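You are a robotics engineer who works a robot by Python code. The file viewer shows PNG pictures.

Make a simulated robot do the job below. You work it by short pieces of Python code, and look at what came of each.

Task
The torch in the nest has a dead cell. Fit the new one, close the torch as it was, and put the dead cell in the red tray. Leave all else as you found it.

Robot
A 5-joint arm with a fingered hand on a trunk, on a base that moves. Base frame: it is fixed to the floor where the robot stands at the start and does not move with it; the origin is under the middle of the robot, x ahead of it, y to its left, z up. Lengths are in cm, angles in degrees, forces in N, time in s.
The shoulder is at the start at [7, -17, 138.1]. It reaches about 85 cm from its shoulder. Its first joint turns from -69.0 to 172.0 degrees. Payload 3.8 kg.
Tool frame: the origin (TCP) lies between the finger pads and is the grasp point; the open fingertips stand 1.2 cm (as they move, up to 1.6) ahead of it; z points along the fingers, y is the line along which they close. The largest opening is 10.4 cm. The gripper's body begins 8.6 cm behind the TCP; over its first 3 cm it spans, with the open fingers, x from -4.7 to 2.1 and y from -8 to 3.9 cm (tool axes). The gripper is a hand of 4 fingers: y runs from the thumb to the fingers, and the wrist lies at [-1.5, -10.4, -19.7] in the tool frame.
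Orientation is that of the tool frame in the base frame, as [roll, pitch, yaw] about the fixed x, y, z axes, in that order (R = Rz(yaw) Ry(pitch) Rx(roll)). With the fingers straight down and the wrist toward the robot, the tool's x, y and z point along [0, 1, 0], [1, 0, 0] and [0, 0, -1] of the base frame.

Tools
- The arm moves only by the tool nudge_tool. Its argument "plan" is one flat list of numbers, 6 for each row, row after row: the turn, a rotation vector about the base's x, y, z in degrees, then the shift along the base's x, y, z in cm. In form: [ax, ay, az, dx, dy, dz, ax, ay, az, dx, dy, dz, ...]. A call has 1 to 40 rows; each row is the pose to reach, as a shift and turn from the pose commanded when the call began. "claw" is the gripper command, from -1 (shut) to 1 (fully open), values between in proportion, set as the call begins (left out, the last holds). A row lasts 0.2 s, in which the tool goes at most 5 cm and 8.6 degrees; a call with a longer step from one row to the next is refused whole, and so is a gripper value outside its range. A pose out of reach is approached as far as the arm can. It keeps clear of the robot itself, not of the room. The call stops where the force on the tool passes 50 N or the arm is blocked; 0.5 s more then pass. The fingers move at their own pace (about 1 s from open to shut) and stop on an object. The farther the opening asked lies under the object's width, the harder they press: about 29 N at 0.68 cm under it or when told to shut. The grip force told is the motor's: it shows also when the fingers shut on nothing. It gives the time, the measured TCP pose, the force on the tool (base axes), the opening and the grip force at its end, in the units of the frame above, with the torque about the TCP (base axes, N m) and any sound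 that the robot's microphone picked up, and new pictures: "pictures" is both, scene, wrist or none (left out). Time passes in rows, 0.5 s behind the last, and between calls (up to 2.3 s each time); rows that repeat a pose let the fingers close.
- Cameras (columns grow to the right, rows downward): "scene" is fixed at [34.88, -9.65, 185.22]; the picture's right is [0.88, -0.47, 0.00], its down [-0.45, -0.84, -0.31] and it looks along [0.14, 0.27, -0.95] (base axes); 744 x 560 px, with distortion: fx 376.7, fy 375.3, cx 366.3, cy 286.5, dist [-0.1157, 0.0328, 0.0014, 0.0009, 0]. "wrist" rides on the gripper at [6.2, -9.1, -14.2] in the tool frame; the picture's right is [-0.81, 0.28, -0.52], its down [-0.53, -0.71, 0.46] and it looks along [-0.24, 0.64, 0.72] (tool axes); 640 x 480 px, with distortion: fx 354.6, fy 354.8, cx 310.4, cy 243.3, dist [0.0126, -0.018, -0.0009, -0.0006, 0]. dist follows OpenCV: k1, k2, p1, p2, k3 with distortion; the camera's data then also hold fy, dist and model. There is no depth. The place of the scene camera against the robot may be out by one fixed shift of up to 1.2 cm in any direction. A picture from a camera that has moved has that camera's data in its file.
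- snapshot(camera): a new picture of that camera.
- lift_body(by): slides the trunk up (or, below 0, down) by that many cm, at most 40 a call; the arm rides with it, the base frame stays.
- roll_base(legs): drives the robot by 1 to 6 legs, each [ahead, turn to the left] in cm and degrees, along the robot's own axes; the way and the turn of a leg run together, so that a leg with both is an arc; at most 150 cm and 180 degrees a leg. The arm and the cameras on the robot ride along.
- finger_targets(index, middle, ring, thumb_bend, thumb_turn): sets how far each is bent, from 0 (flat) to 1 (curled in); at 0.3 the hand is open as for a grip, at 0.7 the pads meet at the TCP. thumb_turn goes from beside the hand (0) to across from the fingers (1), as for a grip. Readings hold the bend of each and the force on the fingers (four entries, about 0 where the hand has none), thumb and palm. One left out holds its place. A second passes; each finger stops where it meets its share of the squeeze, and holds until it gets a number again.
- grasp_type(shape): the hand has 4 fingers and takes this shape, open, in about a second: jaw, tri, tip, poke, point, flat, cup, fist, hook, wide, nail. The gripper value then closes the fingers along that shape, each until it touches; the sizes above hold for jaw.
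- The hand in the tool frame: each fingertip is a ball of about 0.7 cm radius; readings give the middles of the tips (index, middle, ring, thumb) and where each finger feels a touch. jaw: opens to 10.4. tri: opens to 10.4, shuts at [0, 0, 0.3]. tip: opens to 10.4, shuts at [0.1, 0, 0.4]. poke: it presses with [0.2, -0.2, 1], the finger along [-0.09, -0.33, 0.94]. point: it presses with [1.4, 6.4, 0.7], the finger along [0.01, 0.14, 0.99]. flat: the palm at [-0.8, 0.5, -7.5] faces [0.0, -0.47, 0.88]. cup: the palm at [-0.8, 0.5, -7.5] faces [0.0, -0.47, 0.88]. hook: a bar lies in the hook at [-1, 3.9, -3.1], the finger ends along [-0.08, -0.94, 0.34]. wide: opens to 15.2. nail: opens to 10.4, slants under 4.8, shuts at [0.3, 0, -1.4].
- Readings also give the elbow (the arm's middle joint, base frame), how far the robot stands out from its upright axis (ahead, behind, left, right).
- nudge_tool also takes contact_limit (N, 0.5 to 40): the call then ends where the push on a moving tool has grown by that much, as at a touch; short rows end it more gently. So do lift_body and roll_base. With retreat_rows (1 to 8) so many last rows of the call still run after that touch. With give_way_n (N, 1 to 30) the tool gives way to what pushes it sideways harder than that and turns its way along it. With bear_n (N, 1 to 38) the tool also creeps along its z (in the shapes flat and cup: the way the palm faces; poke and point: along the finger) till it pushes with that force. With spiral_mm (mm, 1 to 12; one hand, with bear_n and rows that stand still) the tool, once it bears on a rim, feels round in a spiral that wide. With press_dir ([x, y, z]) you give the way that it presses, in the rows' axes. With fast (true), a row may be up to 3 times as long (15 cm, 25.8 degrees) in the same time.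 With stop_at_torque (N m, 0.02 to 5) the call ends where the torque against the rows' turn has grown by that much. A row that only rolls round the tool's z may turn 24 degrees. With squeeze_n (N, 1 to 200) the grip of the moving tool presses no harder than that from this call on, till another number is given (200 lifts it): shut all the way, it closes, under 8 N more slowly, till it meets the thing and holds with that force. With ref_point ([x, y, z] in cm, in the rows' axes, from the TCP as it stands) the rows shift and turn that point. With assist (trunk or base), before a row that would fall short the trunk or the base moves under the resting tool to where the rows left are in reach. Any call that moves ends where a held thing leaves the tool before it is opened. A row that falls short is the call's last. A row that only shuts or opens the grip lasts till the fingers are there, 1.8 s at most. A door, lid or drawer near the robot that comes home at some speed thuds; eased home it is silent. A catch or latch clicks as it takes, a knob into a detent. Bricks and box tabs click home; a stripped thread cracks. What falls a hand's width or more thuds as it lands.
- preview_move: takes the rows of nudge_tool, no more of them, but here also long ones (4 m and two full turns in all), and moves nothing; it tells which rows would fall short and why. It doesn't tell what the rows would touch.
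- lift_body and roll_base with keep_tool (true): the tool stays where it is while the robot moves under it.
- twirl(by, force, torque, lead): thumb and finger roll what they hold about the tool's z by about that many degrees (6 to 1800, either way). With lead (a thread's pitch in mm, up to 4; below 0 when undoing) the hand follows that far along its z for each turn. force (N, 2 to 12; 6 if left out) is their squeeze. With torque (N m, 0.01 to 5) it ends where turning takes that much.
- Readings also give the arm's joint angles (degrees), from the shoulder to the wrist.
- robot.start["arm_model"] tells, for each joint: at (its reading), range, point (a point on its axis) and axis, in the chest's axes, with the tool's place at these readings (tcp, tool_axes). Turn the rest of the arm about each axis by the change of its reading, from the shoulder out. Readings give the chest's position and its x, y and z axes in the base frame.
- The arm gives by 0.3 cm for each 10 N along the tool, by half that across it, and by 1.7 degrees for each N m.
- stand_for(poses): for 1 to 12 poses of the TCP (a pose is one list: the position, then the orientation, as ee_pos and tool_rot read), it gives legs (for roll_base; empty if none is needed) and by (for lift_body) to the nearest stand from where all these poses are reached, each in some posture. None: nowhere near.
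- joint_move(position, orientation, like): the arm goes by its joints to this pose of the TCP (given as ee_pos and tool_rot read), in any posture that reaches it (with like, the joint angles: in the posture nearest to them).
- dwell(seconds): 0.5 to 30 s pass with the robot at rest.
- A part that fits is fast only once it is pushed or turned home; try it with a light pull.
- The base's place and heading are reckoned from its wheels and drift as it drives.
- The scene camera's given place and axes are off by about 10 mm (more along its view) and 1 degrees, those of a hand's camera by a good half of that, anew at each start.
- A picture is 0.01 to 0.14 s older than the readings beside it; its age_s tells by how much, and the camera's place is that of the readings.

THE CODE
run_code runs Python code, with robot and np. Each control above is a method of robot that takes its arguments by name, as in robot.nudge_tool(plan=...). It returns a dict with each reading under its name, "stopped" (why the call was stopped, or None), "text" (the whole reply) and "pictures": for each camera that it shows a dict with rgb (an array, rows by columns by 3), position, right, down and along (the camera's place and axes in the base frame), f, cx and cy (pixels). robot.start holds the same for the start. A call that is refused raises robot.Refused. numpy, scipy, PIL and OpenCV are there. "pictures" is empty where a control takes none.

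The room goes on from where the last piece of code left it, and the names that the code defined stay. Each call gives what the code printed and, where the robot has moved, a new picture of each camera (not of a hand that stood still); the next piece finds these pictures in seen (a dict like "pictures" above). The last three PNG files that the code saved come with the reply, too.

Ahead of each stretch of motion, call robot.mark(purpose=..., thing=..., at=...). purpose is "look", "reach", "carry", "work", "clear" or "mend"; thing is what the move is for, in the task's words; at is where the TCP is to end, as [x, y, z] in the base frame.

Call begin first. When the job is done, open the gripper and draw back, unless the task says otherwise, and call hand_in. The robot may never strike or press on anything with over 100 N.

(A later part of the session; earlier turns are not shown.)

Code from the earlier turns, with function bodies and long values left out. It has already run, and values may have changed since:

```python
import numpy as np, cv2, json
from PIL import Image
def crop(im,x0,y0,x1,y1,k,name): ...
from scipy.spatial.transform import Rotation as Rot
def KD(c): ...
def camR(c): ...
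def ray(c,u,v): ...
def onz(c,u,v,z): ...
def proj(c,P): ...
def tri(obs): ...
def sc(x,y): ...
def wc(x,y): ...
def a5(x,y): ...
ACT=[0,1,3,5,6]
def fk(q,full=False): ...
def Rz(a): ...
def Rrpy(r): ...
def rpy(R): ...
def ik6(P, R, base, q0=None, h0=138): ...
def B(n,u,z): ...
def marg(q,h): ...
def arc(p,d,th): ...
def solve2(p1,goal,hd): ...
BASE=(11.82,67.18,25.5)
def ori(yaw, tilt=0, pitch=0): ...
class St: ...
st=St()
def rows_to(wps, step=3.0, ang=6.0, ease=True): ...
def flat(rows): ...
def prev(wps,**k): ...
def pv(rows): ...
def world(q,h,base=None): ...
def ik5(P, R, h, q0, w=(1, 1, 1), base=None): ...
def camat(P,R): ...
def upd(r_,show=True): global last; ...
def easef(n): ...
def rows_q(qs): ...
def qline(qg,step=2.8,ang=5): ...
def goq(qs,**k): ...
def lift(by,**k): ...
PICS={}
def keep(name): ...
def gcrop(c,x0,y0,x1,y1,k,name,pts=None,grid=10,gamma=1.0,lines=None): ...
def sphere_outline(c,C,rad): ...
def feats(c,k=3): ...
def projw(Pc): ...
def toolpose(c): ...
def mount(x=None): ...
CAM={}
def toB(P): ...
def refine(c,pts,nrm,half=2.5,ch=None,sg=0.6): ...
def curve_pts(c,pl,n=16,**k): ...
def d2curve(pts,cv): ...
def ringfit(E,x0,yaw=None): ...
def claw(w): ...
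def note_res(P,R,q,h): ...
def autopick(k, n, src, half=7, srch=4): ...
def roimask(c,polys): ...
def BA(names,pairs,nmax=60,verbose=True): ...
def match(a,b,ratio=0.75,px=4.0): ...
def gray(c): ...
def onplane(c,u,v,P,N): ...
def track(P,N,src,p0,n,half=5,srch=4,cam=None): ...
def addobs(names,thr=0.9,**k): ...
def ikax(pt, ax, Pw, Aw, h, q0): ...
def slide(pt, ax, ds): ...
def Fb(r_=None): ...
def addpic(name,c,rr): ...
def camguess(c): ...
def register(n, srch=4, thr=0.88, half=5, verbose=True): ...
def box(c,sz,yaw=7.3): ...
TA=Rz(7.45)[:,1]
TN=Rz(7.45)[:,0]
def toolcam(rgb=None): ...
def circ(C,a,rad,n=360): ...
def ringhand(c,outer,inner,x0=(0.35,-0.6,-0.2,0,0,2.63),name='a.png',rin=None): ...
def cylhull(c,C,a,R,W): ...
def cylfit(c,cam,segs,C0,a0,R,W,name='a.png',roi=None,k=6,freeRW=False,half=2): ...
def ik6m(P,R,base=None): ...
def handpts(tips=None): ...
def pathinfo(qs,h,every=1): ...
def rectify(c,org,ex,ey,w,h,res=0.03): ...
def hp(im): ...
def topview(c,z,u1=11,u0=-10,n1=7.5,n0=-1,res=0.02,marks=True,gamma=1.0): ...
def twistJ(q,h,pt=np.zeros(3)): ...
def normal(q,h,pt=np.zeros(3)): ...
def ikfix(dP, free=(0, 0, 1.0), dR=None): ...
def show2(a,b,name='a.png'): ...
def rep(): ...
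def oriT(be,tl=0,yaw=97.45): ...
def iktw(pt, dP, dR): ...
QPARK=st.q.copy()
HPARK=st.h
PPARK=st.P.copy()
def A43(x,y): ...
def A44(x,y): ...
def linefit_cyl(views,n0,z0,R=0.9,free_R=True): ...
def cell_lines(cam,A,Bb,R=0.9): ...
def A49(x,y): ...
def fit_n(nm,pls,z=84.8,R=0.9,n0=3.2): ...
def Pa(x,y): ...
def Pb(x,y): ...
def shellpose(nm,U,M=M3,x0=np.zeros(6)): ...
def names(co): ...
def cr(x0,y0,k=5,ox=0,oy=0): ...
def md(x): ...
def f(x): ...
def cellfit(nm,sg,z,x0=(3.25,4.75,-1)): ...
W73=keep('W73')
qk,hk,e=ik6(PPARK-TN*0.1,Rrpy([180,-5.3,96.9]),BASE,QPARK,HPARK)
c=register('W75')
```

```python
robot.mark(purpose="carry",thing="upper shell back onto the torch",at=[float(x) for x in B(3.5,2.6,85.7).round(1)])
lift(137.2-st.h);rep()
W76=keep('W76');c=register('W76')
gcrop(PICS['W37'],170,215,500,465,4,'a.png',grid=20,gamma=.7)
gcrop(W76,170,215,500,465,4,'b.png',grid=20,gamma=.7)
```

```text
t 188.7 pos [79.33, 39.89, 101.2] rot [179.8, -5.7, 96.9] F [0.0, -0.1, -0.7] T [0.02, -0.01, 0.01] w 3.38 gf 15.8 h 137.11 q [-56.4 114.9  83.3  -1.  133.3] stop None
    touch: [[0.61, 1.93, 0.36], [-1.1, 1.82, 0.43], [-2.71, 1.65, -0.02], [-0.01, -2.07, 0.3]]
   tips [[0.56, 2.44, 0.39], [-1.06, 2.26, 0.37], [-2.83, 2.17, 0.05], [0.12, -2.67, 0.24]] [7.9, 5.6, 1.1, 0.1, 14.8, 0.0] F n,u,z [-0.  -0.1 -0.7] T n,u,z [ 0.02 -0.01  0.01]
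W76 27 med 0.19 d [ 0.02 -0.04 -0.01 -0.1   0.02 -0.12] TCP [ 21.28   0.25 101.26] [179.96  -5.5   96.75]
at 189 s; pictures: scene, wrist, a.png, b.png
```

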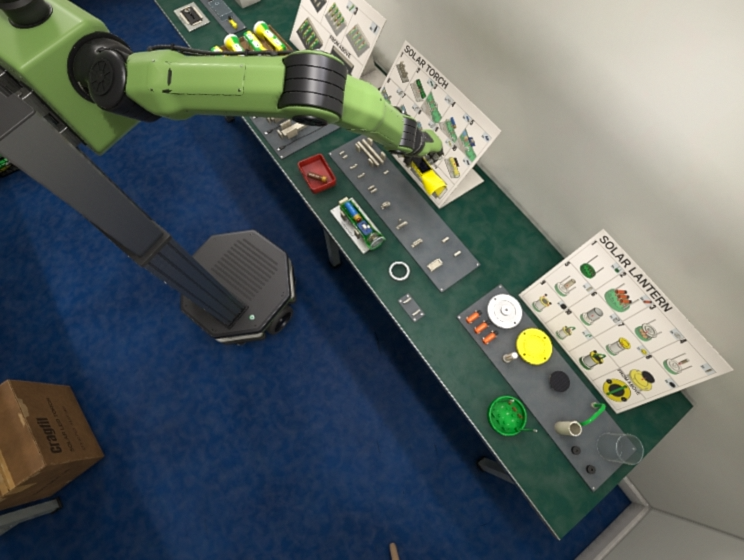

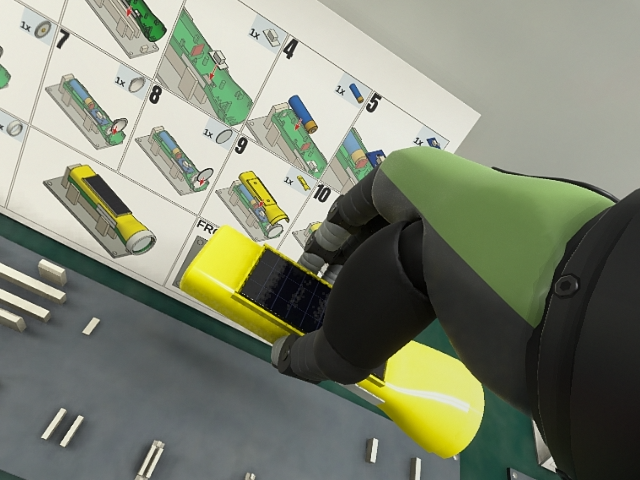

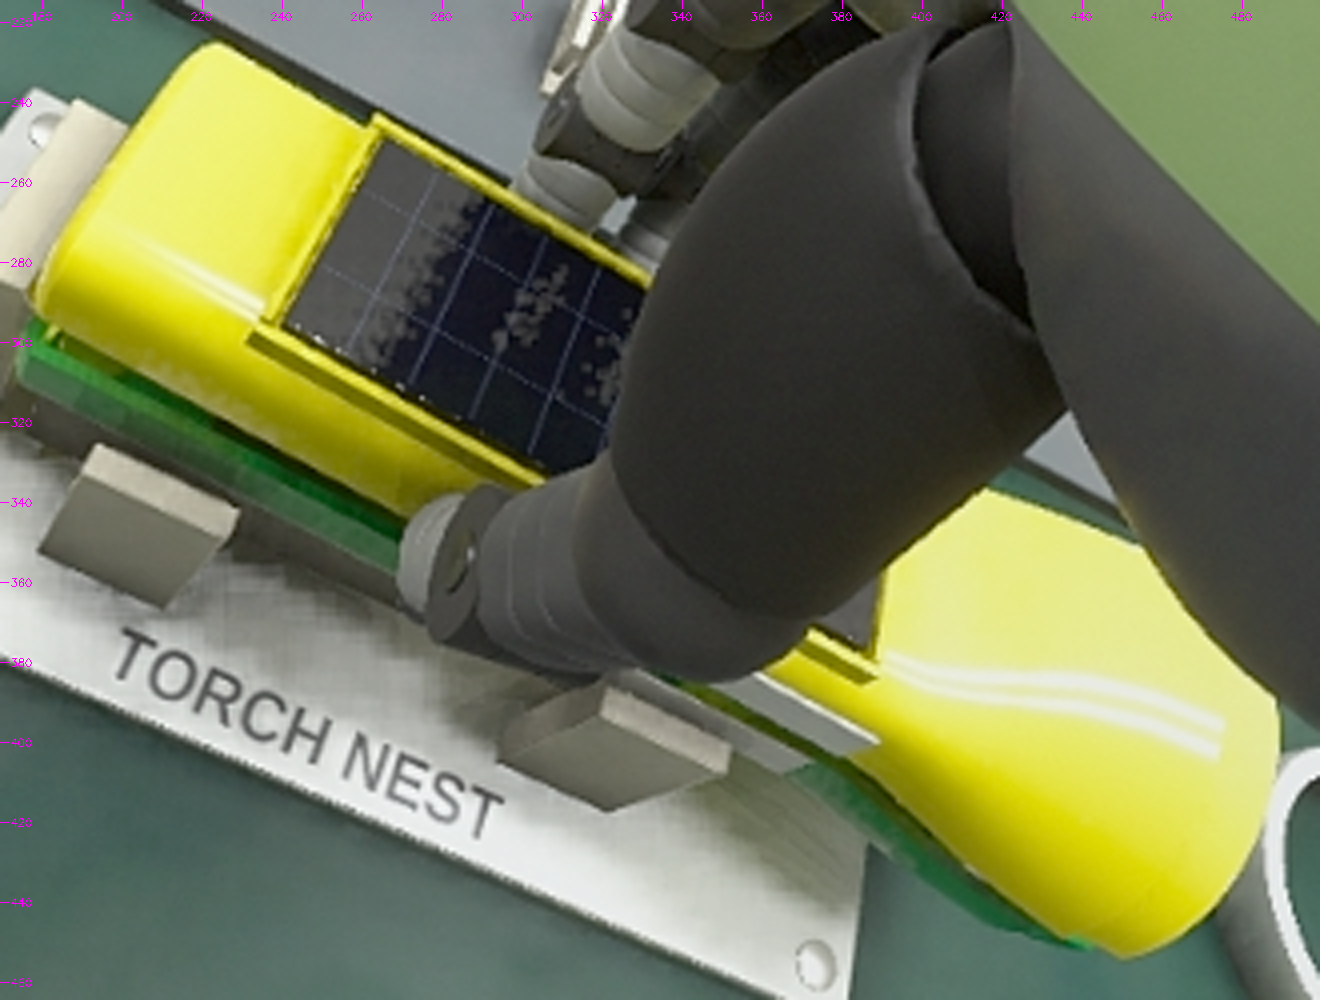

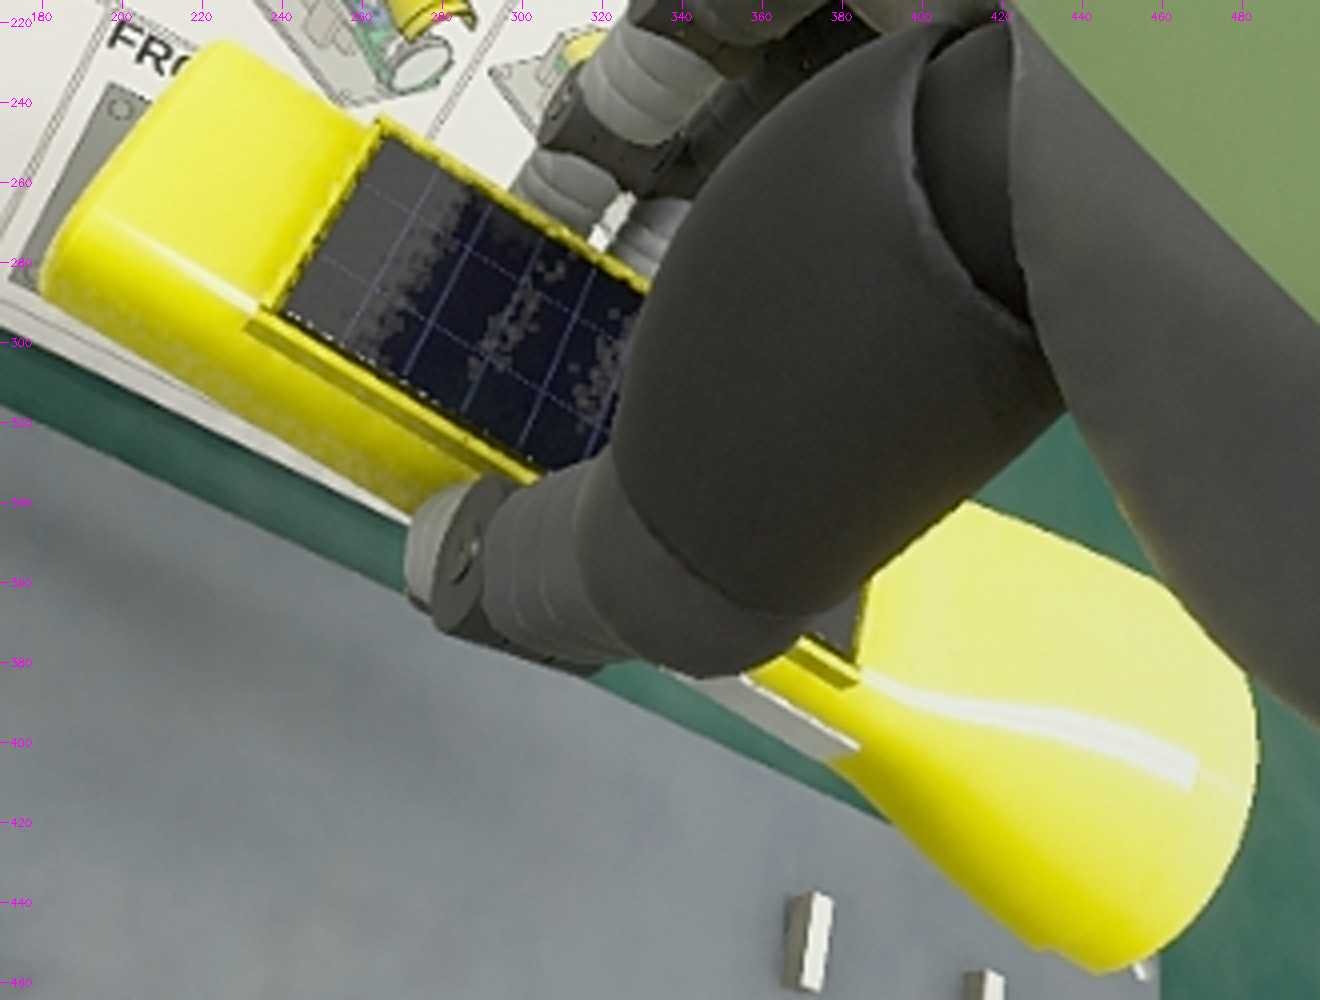

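```python
a=topview(CAM['W75'],80.43,u1=8,u0=-12,n1=22,n0=16.5,res=0.015,gamma=0.6)
b=topview(CAM['W74'],80.43,u1=8,u0=-12,n1=22,n0=16.5,res=0.015,gamma=0.6)
c_=topview(CAM['W73'],84.53,u1=10.4,u0=-9.6,n1=4.2,n0=-1.3,res=0.015,gamma=0.6)
Image.fromarray(np.vstack([a,b,c_])).save('a.png')
Image.fromarray(np.hstack([gcrop(PICS[k],170,215,500,465,2,None,grid=0,gamma=.7) for k in('W75','W76')])).save('b.png')
d=cv2.addWeighted(gcrop(PICS['W75'],170,215,500,465,4,None,grid=0,gamma=.7),.5,gcrop(PICS['W76'],170,215,500,465,4,None,grid=0,gamma=.7),.5,0)
Image.fromarray(d).save('b.png')
```

```text
at 189 s; pictures: a.png, b.png
```

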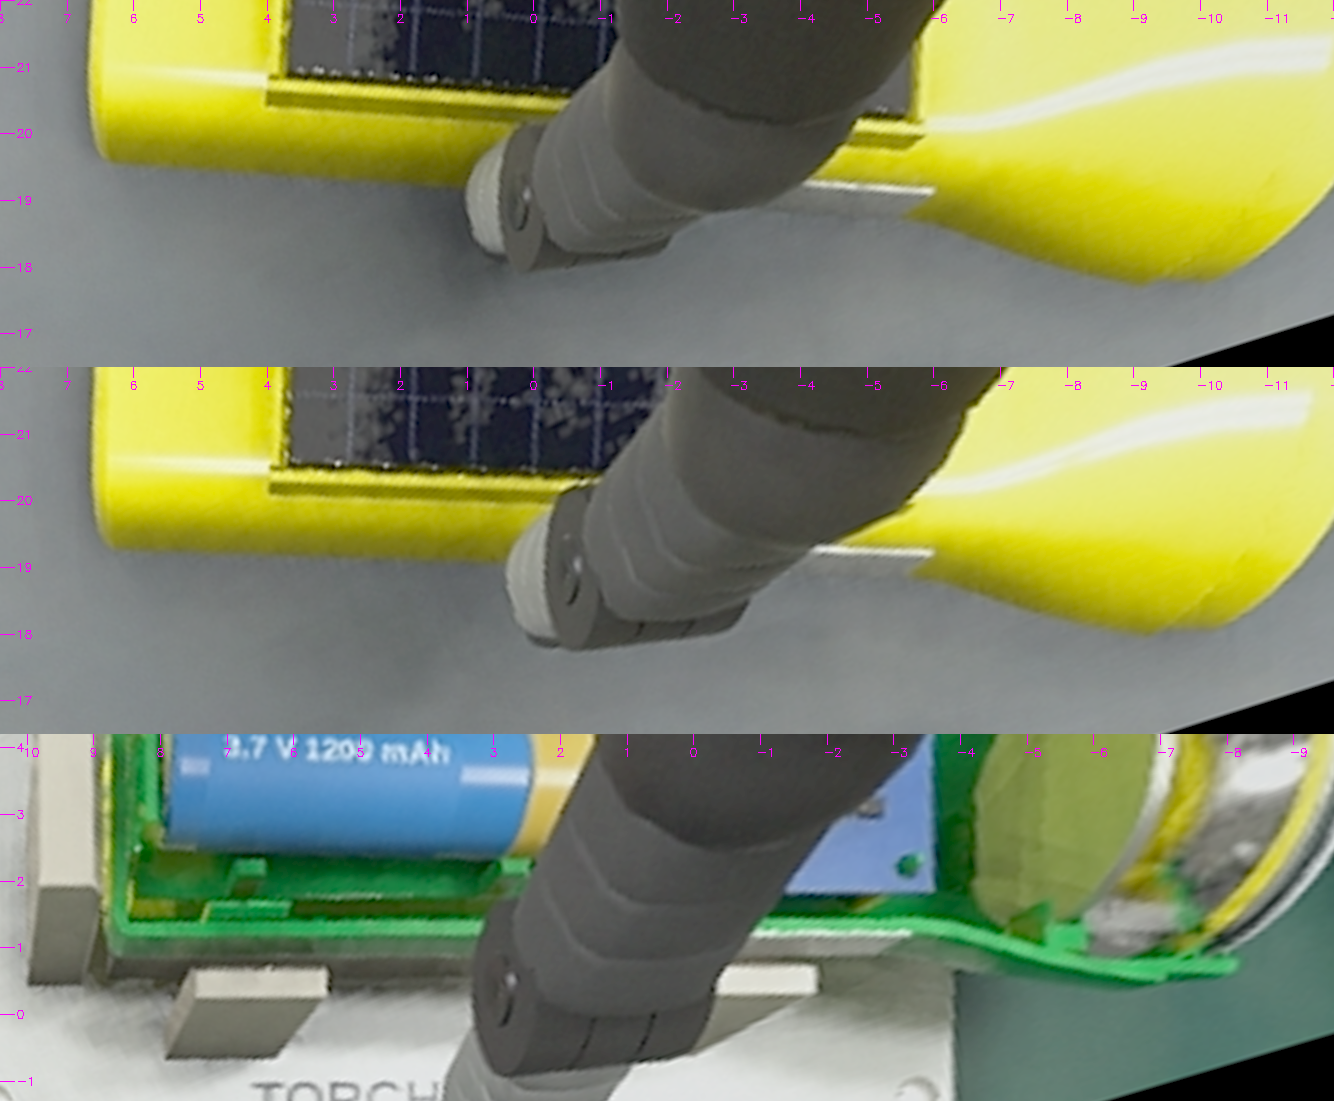

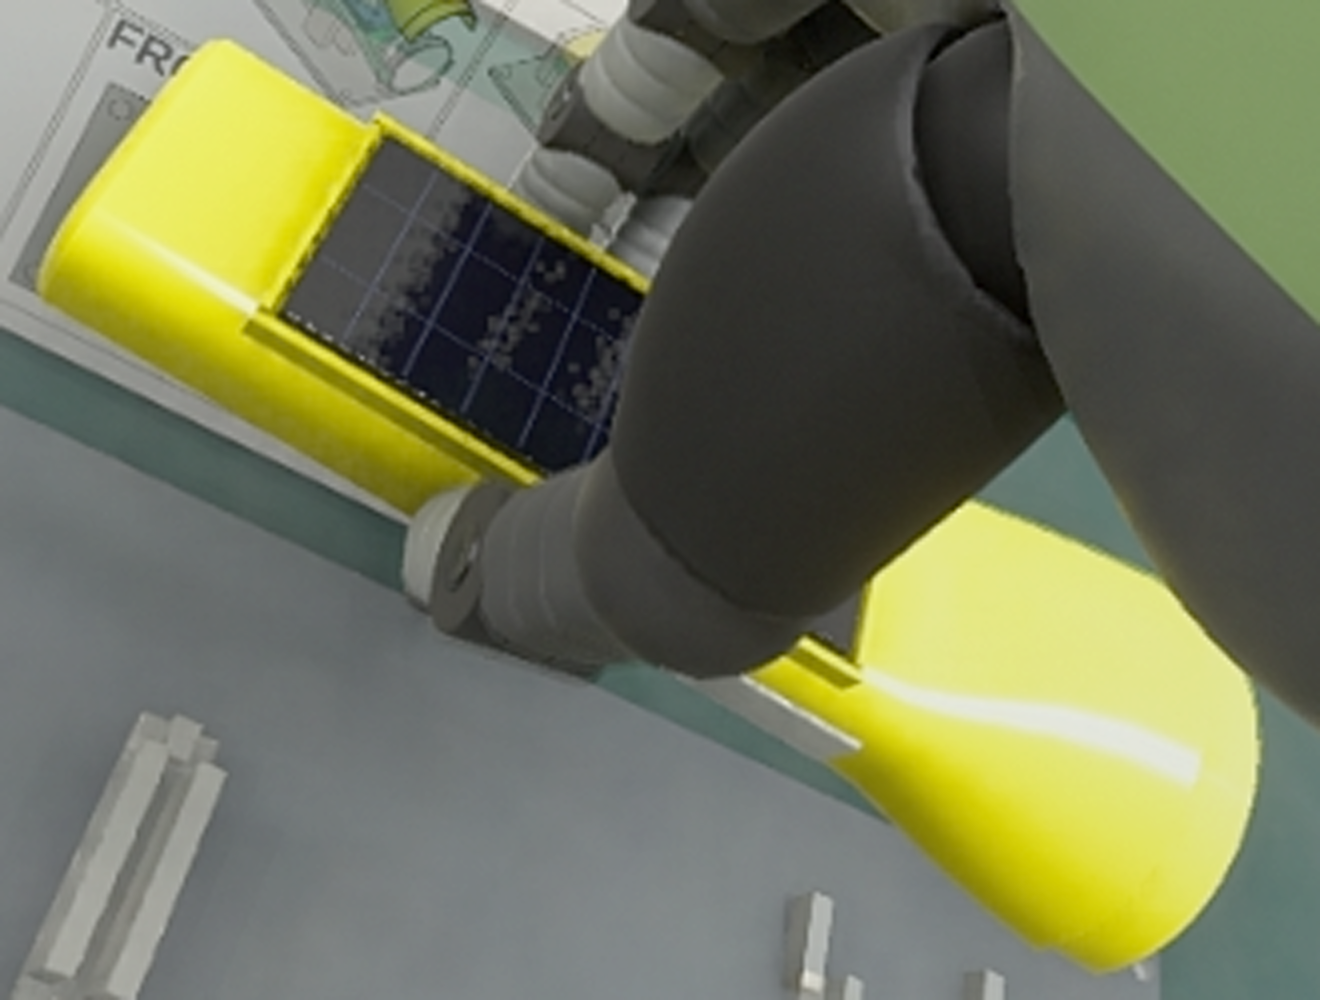

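```python
Aup=B(19.55,6.0,80.43);Alo=B(1.18,8.10,84.53);c75=CAM['W75']
Rseat=Rz(4.2)@c75['R'];Pseat=Alo+Rz(4.2)@(c75['P']-Aup);print(toB(Pseat),rpy(Rseat))
qS,hS,e=ik6(Pseat,Rseat,BASE,[-52,80,0,105,0,-22,97],132);print(qS[ACT],hS,e)
pathinfo(qline(qS)[-4:],st.h)
assert st.h-hS>3.7
goq(qline(qS));rep()
W77=keep('W77');c=register('W77')
def err(c):
    d=c['P']-Pseat;w=Rot.from_matrix(c['R']@Rseat.T).as_rotvec(degrees=True)
    print('off n,u,z',np.array([d@TN,d@TA,d[2]]).round(2),'rot n,u,z',np.array([w@TN,w@TA,w[2]]).round(2));return d,w
err(c)
d=cv2.addWeighted(gcrop(PICS['W75'],170,215,500,465,4,None,grid=0,gamma=.7),.5,gcrop(W77,170,215,500,465,4,None,grid=0,gamma=.7),.5,0)
Image.fromarray(d).save('b.png')
```

```text
[ 3.32  2.55 85.92] [179.92  -5.2  100.98]
[-51.99  79.46 104.02 -18.75  94.14] 133.33736793258151 8.526373867087021e-14
tcp [ 8.9 -0.2 92.8] cam [ -0.3   4.4 107.5] body zmin 100.9 tips zmin 92.3 elbow [-17. -10. 135.]
tcp [ 6.4  0.8 91.3] cam [ -2.9   5.2 106. ] body zmin 99.5 tips zmin 90.9 elbow [-20. -10. 133.]
tcp [ 4.5  1.8 90.3] cam [ -4.9   6.1 105. ] body zmin 98.4 tips zmin 89.8 elbow [-21. -11. 132.]
tcp [ 3.3  2.6 89.7] cam [ -6.1   6.8 104.4] body zmin 97.8 tips zmin 89.2 elbow [-23. -11. 131.]
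t 190.6 pos [61.15, 39.94, 89.77] rot [179.8, -5.1, 101.0] F [-1.1, -0.2, -0.7] T [0.02, 0.02, -0.02] w 3.39 gf 16.0 h 137.02 q [-51.8  79.3 104.2 -19.   93.8] stop None
    touch: [[0.66, 1.94, 0.37], [-1.04, 1.81, 0.39], [-2.71, 1.74, 0.11], [-0.05, -2.08, 0.34]] | joints allow a turn about the tool's z of: [0.0, -10.0]
   tips [[0.56, 2.44, 0.39], [-1.06, 2.26, 0.37], [-2.78, 2.29, -0.03], [-0.01, -2.58, 0.3]] [7.6, 5.8, 1.7, 0.0, 15.0, 0.1] F n,u,z [-1.1 -0.1 -0.7] T n,u,z [ 0.02  0.02 -0.02]
W77 85 med 0.10 d [-0.03  0.05  0.05 -0.06  0.02 -0.01] TCP [ 3.33  2.54 89.75] [179.81  -5.01 101.05]
off n,u,z [ 0.01 -0.01  3.84] rot n,u,z [-0.18 -0.12  0.06]
at 191 s; pictures: scene, wrist, b.png
```

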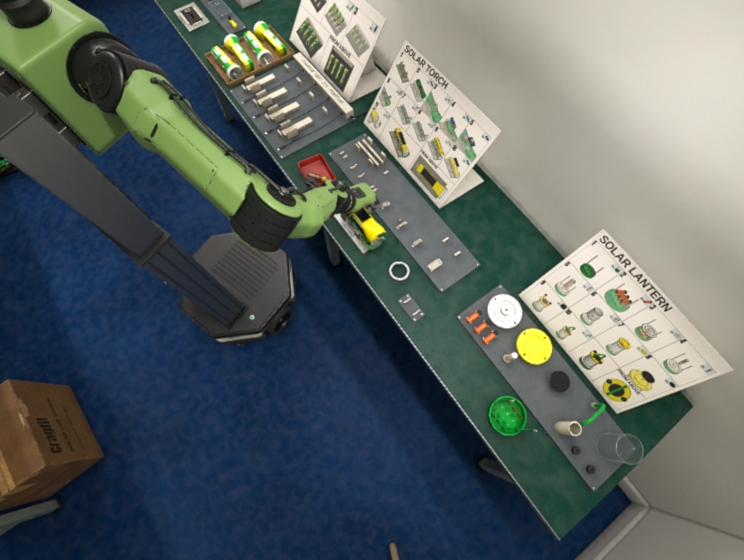

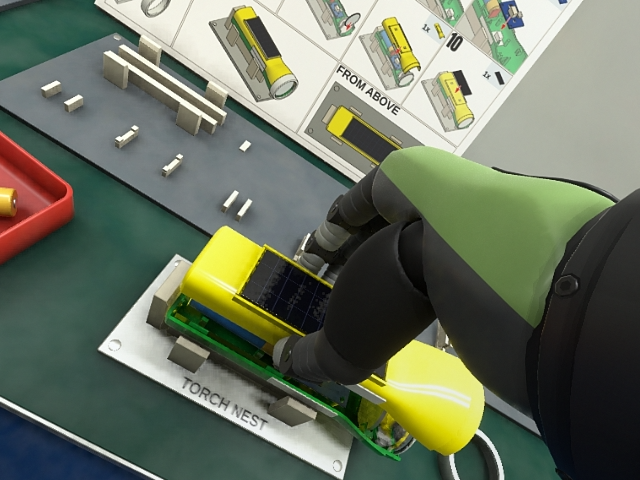

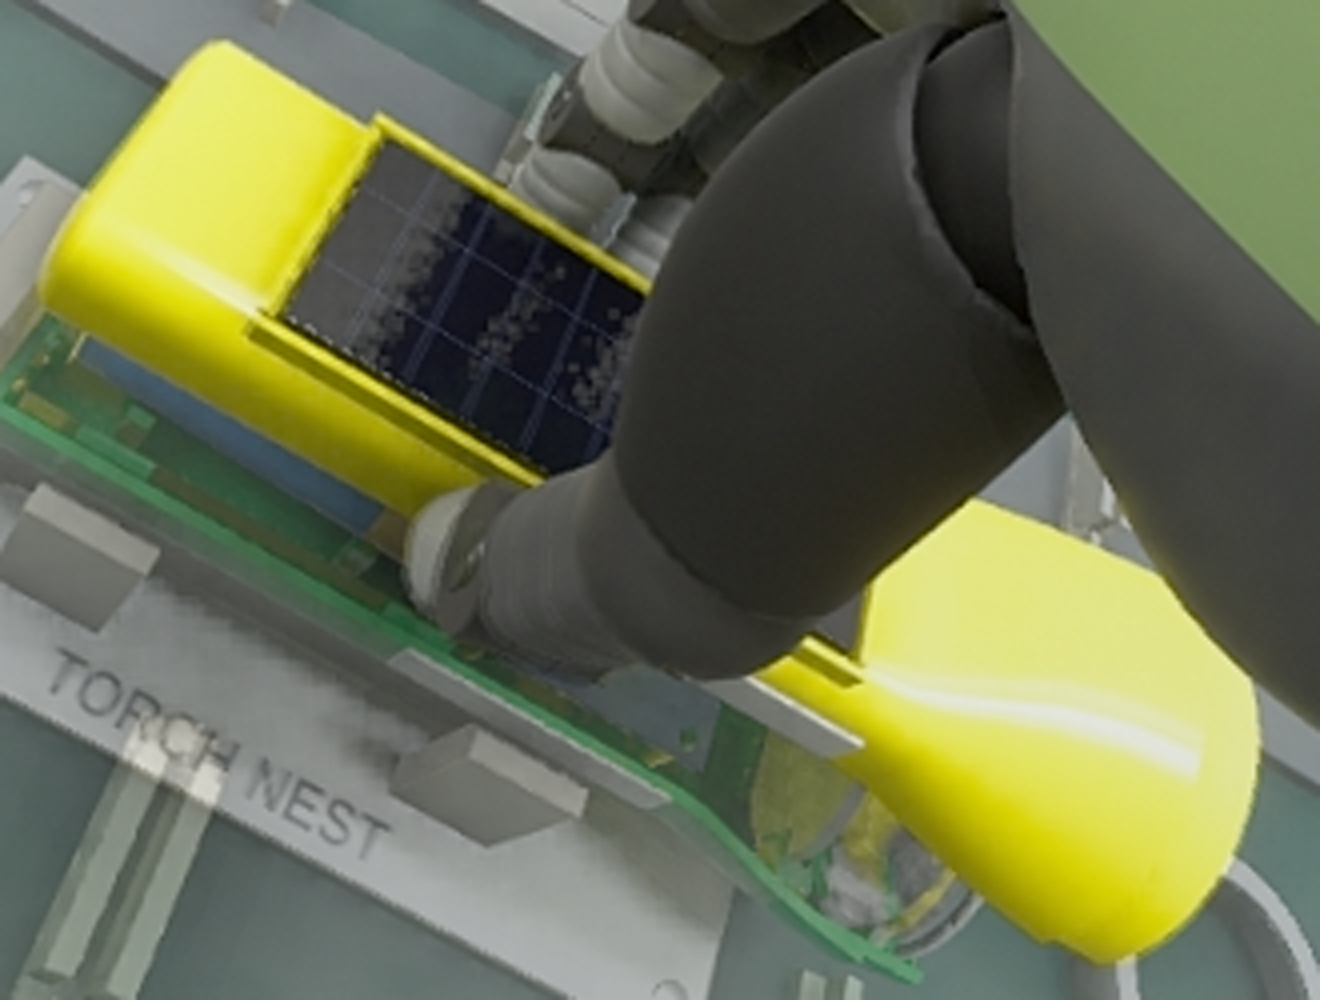

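```python
lift(-3.75,contact_limit=2.5);rep()
W78=keep('W78');c=register('W78');err(c)
gcrop(W78,160,215,500,475,4,'a.png',grid=20,gamma=.7)
```

```text
t 193.6 pos [61.28, 39.87, 86.07] rot [179.8, -5.2, 101.1] F [-0.1, 0.2, 0.1] T [0.01, 0.0, 0.0] w 3.36 gf 15.9 h 133.41 q [-51.8  79.2 104.  -18.7  93.8] stop None
    touch: [[0.59, 1.87, 0.4], [-1.0, 1.78, 0.41], [-2.68, 1.77, 0.01], [0.04, -2.11, 0.33]]
   tips [[0.57, 2.32, 0.44], [-0.97, 2.3, 0.48], [-2.85, 2.17, 0.0], [0.03, -2.62, 0.24]] [7.7, 5.5, 1.3, 0.0, 14.6, 0.0] F n,u,z [-0.1  0.2  0.1] T n,u,z [ 0.01 -0.    0.  ]
W78 86 med 0.11 d [-0.02  0.01  0.03 -0.06 -0.01 -0.05] TCP [ 3.36  2.46 86.01] [179.85  -5.09 101.05]
off n,u,z [ 0.04 -0.09  0.1 ] rot n,u,z [-0.1  -0.07  0.06]
at 194 s; pictures: scene, wrist, a.png
```

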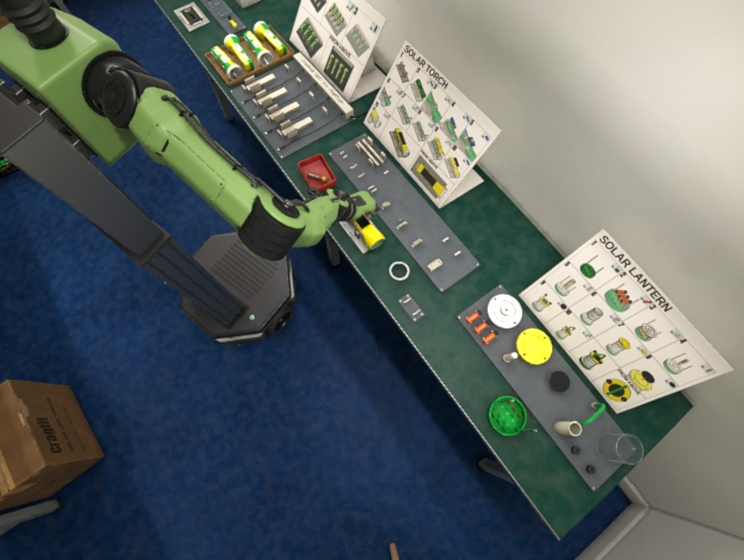

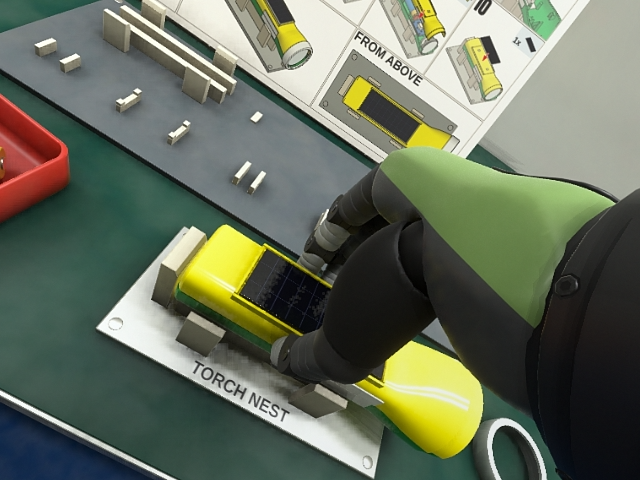

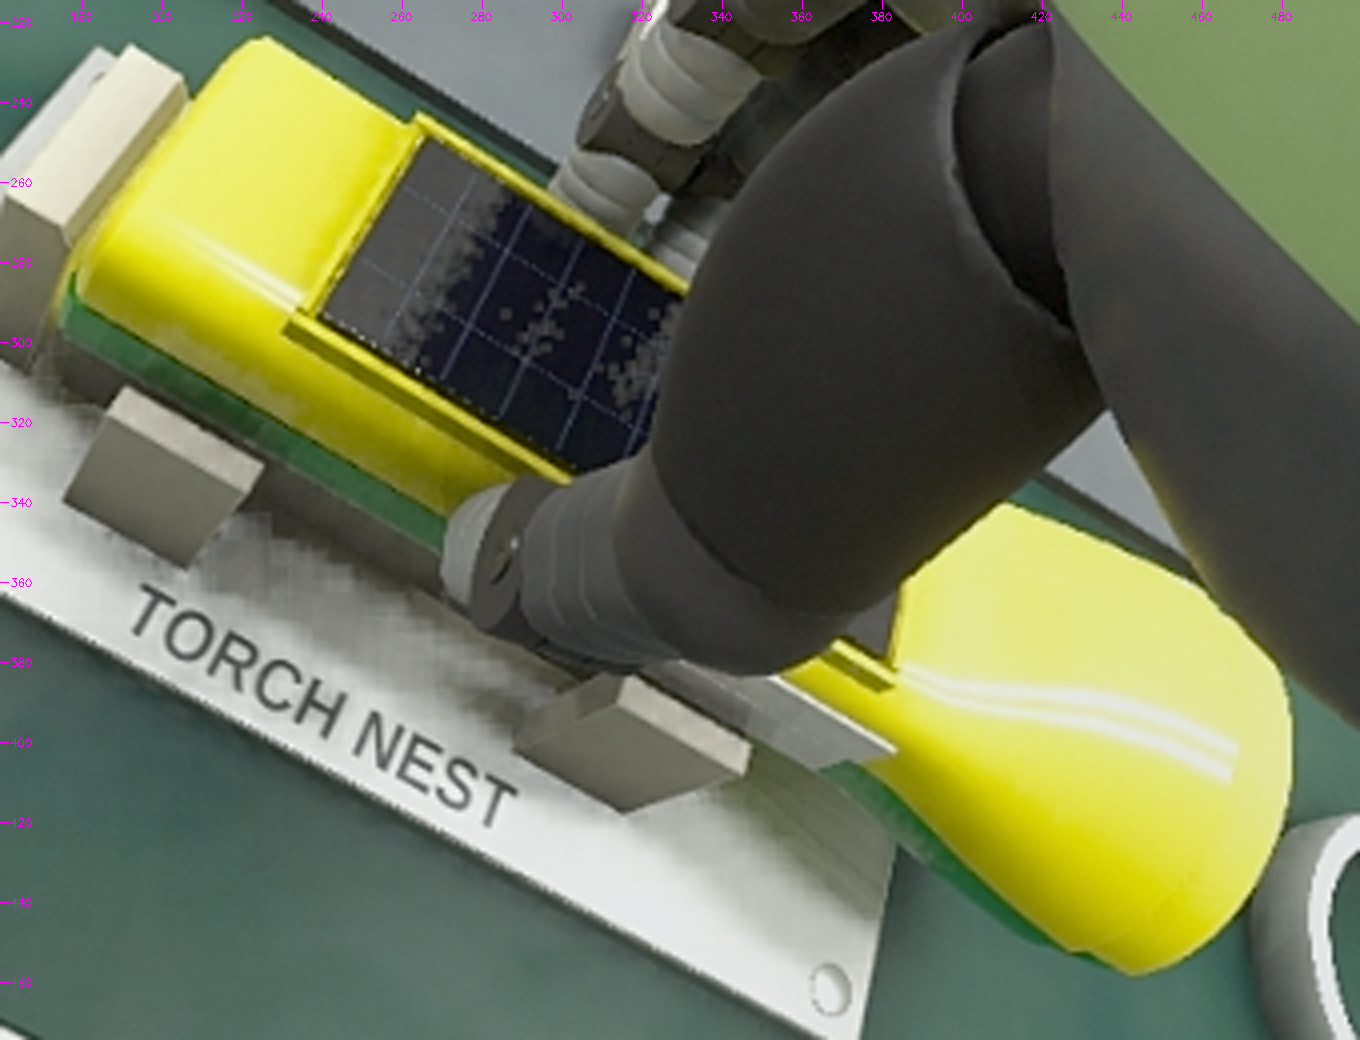

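```python
robot.mark(purpose="work",thing="upper shell, pressed home",at=[float(x) for x in Pseat.round(1)])
lift(-0.55);rep()
W79=keep('W79');c=register('W79');err(c)
gcrop(W79,160,215,500,475,4,'a.png',grid=20,gamma=.7)
```

```text
t 195.8 pos [61.27, 40.03, 85.68] rot [179.6, -5.0, 101.0] F [-2.9, -2.0, 16.6] T [-0.06, 0.07, -0.03] w 3.49 gf 16.0 h 132.9 q [-52.   80.1 104.2 -19.1  94.6] stop None
    touch: [[0.59, 1.76, 0.36], [-1.03, 1.63, 0.27], [-2.73, 1.62, 0.09], [0.04, -2.23, 0.35]] | heard: snap
   tips [[0.56, 2.27, 0.23], [-1.04, 2.23, 0.29], [-2.66, 2.24, -0.03], [-0.04, -2.7, 0.29]] [7.8, 6.3, 1.3, 0.0, 18.6, 0.0] F n,u,z [-3.1 -1.6 16.6] T n,u,z [-0.05  0.08 -0.03]
W79 87 med 0.14 d [-0.1  -0.03  0.06 -0.08  0.08 -0.02] TCP [ 3.41  2.58 85.75] [179.78  -4.95 101.  ]
off n,u,z [ 0.09  0.02 -0.17] rot n,u,z [-0.23 -0.15  0.01]
at 196 s; pictures: scene, wrist, a.png
```

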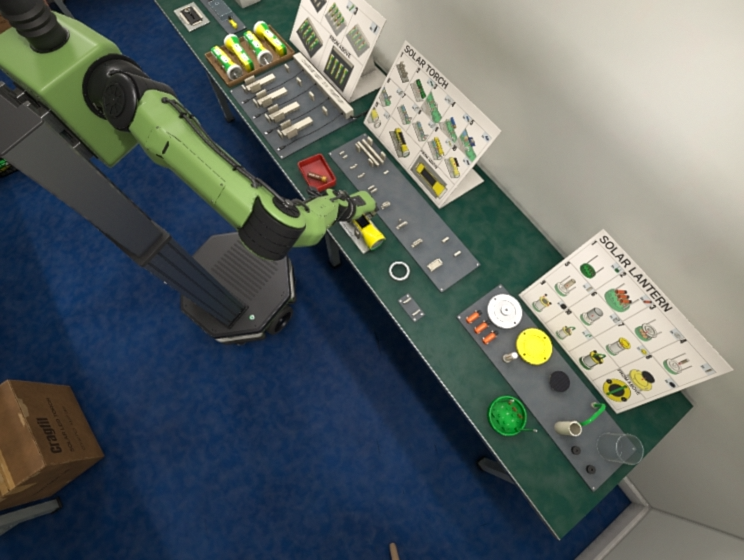

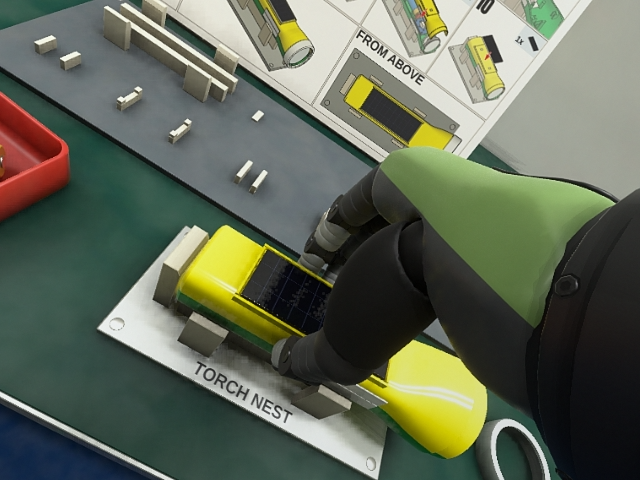

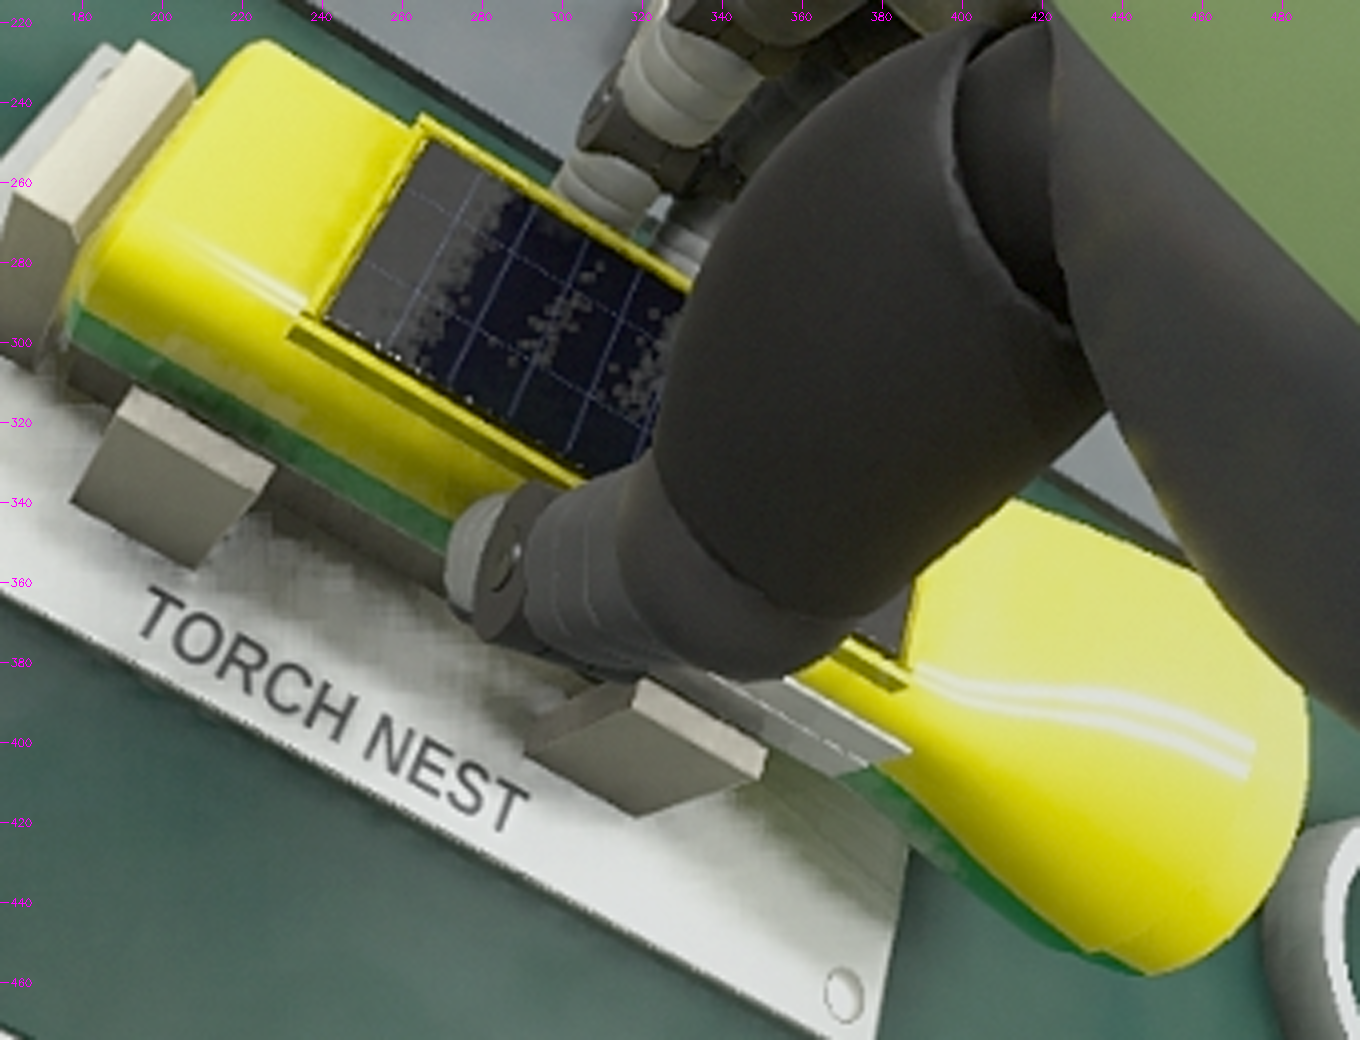

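```python
Image.fromarray(np.vstack([np.hstack([topview(CAM[k],81.45,u1=-13,u0=-23,n1=9.5,n0=-0.5,res=0.02,gamma=0.8) for k in ks]) for ks in(('W44','W73'),('W49','W70'))])).save('a.png')
for k in CAM:
    if not k.startswith('W') or int(k[1:])<16: continue
    p=proj(CAM[k],circ(B(4.55,-17.7,81.45),np.array([0,0,1.]),2.82))
    if (p[:,0]<639).all() and (p[:,1]<479).all() and (p>0).all(): print(k,p.mean(0).round(),end='; ')
```

```text
code39:5: RuntimeWarning: invalid value encountered in divide
  e1=np.cross(a,[0,0,1.]);e1/=np.linalg.norm(e1);e2=np.cross(e1,a);t=np.linspace(0,2*np.pi,n)
at 196 s; pictures: a.png
```

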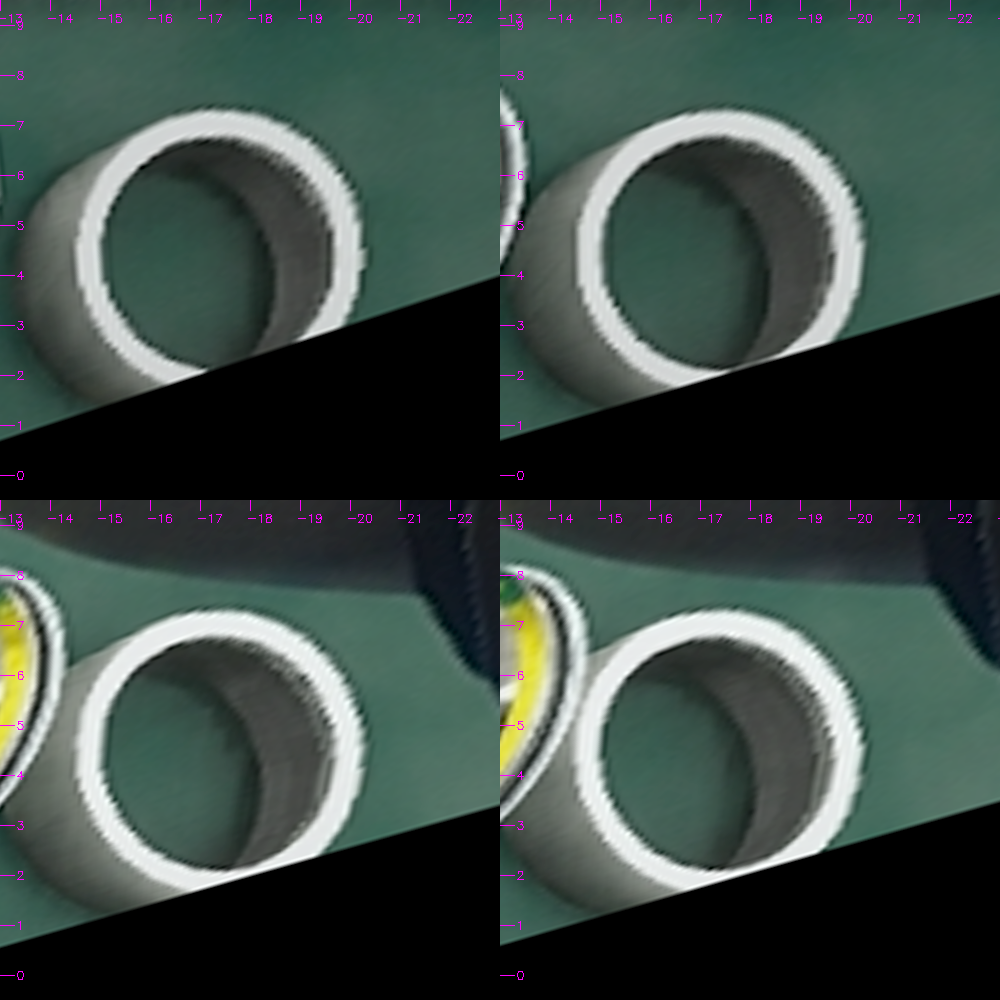

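```python
pin=np.array([0.05,-0.05,0.33])   # middle between the tips in shape tip
RC=B(4.47,-17.39,80.95)
print('pick')
for b0 in(-25,-30,-35,-40,-45):
  for yaw in(85,97,108,120):
    R_=ori(yaw,0,b0);q,h,e=ik6m(RC-R_@pin,R_)
    w=toB(RC-R_@pin+handpts()[:10]@R_.T)
    print(b0,yaw,q[ACT].round(0),round(h,1),round(e,2),'marg',round(marg(q,h),1),'cam',w[0].round(1))
print('place')
SC=B(3.37,-7.85,84.53)
for be in(45,50,55,60,65):
  for tl in(-20,-10,0,10,20):
    R_=oriT(be,tl,97.25);q,h,e=ik6m(SC-R_@pin,R_)
    w=toB(SC-R_@pin+handpts()[:10]@R_.T)
    print(be,tl,q[ACT].round(0),round(h,1),round(e,2),'marg',round(marg(q,h),1),'body zmin',w[2:,2].min().round(1),'wrist',w[1].round(1))
```

```text
pick
-25 85 [-10.  42.  50. -22.  37.] 143.4 0.0 marg 47.7 cam [-1.9 -4.  91.5]
-25 97 [-48.  75.  85. -27.  73.] 129.6 0.0 marg 17.8 cam [-4.6 -5.7 91.5]
-25 108 [-42.  67.  77. -14.  55.] 132.2 0.0 marg 24.4 cam [-6.6 -7.6 91.5]
-25 120 [-42.  67.  72.  -0.  46.] 132.4 0.0 marg 24.3 cam [ -8.4 -10.1  91.5]
-30 85 [-23.  51.  72. -39.  46.] 136.3 0.0 marg 43.5 cam [-1.8 -3.2 90.5]
-30 97 [-40.  67.  84. -32.  59.] 131.0 0.0 marg 26.0 cam [-4.6 -4.8 90.5]
-30 108 [-29.  55.  69. -14.  36.] 136.7 0.0 marg 36.8 cam [-6.8 -6.8 90.5]
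-30 120 [-35.  59.  69.  -3.  34.] 135.0 0.0 marg 31.3 cam [-8.8 -9.3 90.5]
-35 85 [-28.  58.  83. -49.  51.] 131.7 0.0 marg 37.5 cam [-1.6 -2.4 89.3]
-35 97 [-42.  71.  89. -40.  60.] 128.8 0.73 marg 23.8 cam [-4.6 -4.  89.3]
-35 108 [ 9. 36.  7. 18.  1.] 147.6 0.0 marg 4.8 cam [-7.  -6.  89.3]
-35 120 [-21.  47.  54.   2.  15.] 140.7 0.0 marg 45.0 cam [-9.1 -8.6 89.3]
-40 85 [-32.  63.  90. -57.  53.] 128.1 0.0 marg 33.8 cam [-1.5 -1.8 88.1]
-40 97 [-50.  80.  95. -48.  69.] 125.6 1.22 marg 16.4 cam [-4.6 -3.3 88.1]
-40 108 [-32.  60.  78. -28.  36.] 132.9 3.01 marg 34.3 cam [-7.1 -5.3 88.1]
-40 120 [-0. 37. 19. 21. -4.] 146.5 0.0 marg 17.0 cam [-9.4 -8.  88.1]
-45 85 [-35.  67.  95. -64.  54.] 125.0 0.0 marg 31.2 cam [-1.3 -1.2 86.9]
-45 97 [-66.  97.  99. -57.  90.] 123.6 1.34 marg 0.0 cam [-4.6 -2.8 86.9]
-45 108 [-41.  72.  90. -41.  48.] 127.1 4.19 marg 24.8 cam [-7.2 -4.8 86.9]
-45 120 [ 10.  36.   2.  31. -13.] 146.1 0.85 marg 0.0 cam [-9.6 -7.5 86.9]
place
45 -20 [-30.  61.  45.  65.  98.] 127.6 0.0 marg 35.9 body zmin 84.6 wrist [-10.8 -23.2  93.3]
45 -10 [-37.  67.  52.  59. 107.] 126.7 0.0 marg 29.1 body zmin 86.1 wrist [ -9.  -23.2  95.6]
45 0 [-43.  74.  56.  55. 117.] 125.4 0.0 marg 22.7 body zmin 87.5 wrist [ -6.9 -23.2  97.6]
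45 10 [-49.  81.  58.  55. 127.] 123.9 0.0 marg 16.5 body zmin 86.8 wrist [ -4.5 -23.1  99.2]
45 20 [-55.  88.  58.  57. 137.] 122.3 0.0 marg 10.7 body zmin 86.0 wrist [ -1.8 -23.1 100.4]
50 -20 [-29.  62.  42.  71. 102.] 125.2 0.0 marg 37.2 body zmin 83.8 wrist [-10.3 -24.3  92. ]
50 -10 [-35.  67.  49.  65. 111.] 124.7 0.0 marg 30.8 body zmin 85.2 wrist [ -8.8 -24.2  94.2]
50 0 [-41.  73.  53.  61. 120.] 123.6 0.0 marg 24.6 body zmin 86.6 wrist [ -6.9 -24.2  96.2]
50 10 [-47.  80.  55.  60. 130.] 122.3 0.0 marg 18.8 body zmin 85.9 wrist [ -4.7 -24.2  97.8]
50 20 [-53.  86.  55.  62. 139.] 120.7 0.0 marg 13.2 body zmin 85.2 wrist [ -2.3 -24.2  99.1]
55 -20 [-27.  62.  40.  77. 106.] 122.9 0.0 marg 37.7 body zmin 83.0 wrist [ -9.8 -25.2  90.6]
55 -10 [-33.  67.  46.  71. 115.] 122.6 0.0 marg 32.7 body zmin 84.4 wrist [ -8.5 -25.2  92.8]
55 0 [-39.  73.  50.  67. 123.] 121.8 0.0 marg 26.8 body zmin 85.8 wrist [ -6.9 -25.2  94.7]
55 10 [-45.  78.  52.  66. 133.] 120.6 0.0 marg 21.2 body zmin 85.1 wrist [ -5.  -25.2  96.4]
55 20 [-50.  84.  53.  67. 142.] 119.2 0.0 marg 15.8 body zmin 84.3 wrist [ -2.8 -25.2  97.7]
60 -20 [-25.  63.  37.  82. 111.] 120.5 0.0 marg 32.7 body zmin 82.1 wrist [ -9.2 -26.   89.1]
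60 -10 [-31.  67.  43.  77. 119.] 120.4 0.0 marg 34.9 body zmin 83.5 wrist [ -8.2 -26.   91.3]
60 0 [-37.  72.  47.  73. 127.] 119.9 0.0 marg 29.2 body zmin 84.9 wrist [ -6.9 -26.   93.2]
60 10 [-42.  77.  49.  71. 136.] 119.0 0.0 marg 23.7 body zmin 84.2 wrist [ -5.2 -26.   94.9]
60 20 [-47.  83.  50.  71. 145.] 117.7 0.0 marg 18.5 body zmin 83.5 wrist [ -3.3 -26.   96.2]
65 -20 [-23.  64.  34.  88. 115.] 118.2 0.0 marg 27.4 body zmin 81.3 wrist [ -8.7 -26.7  87.6]
65 -10 [-29.  67.  40.  82. 123.] 118.4 0.0 marg 33.1 body zmin 82.6 wrist [ -8.  -26.7  89.7]
65 0 [-34.  71.  44.  78. 131.] 118.1 0.0 marg 31.8 body zmin 84.0 wrist [ -6.9 -26.7  91.6]
65 10 [-40.  76.  47.  76. 139.] 117.4 0.0 marg 26.5 body zmin 83.3 wrist [ -5.5 -26.7  93.3]
65 20 [-45.  81.  48.  75. 148.] 116.4 0.0 marg 21.4 body zmin 82.7 wrist [ -3.9 -26.7  94.7]
at 196 s; pictures: none, as the robot has not moved
```

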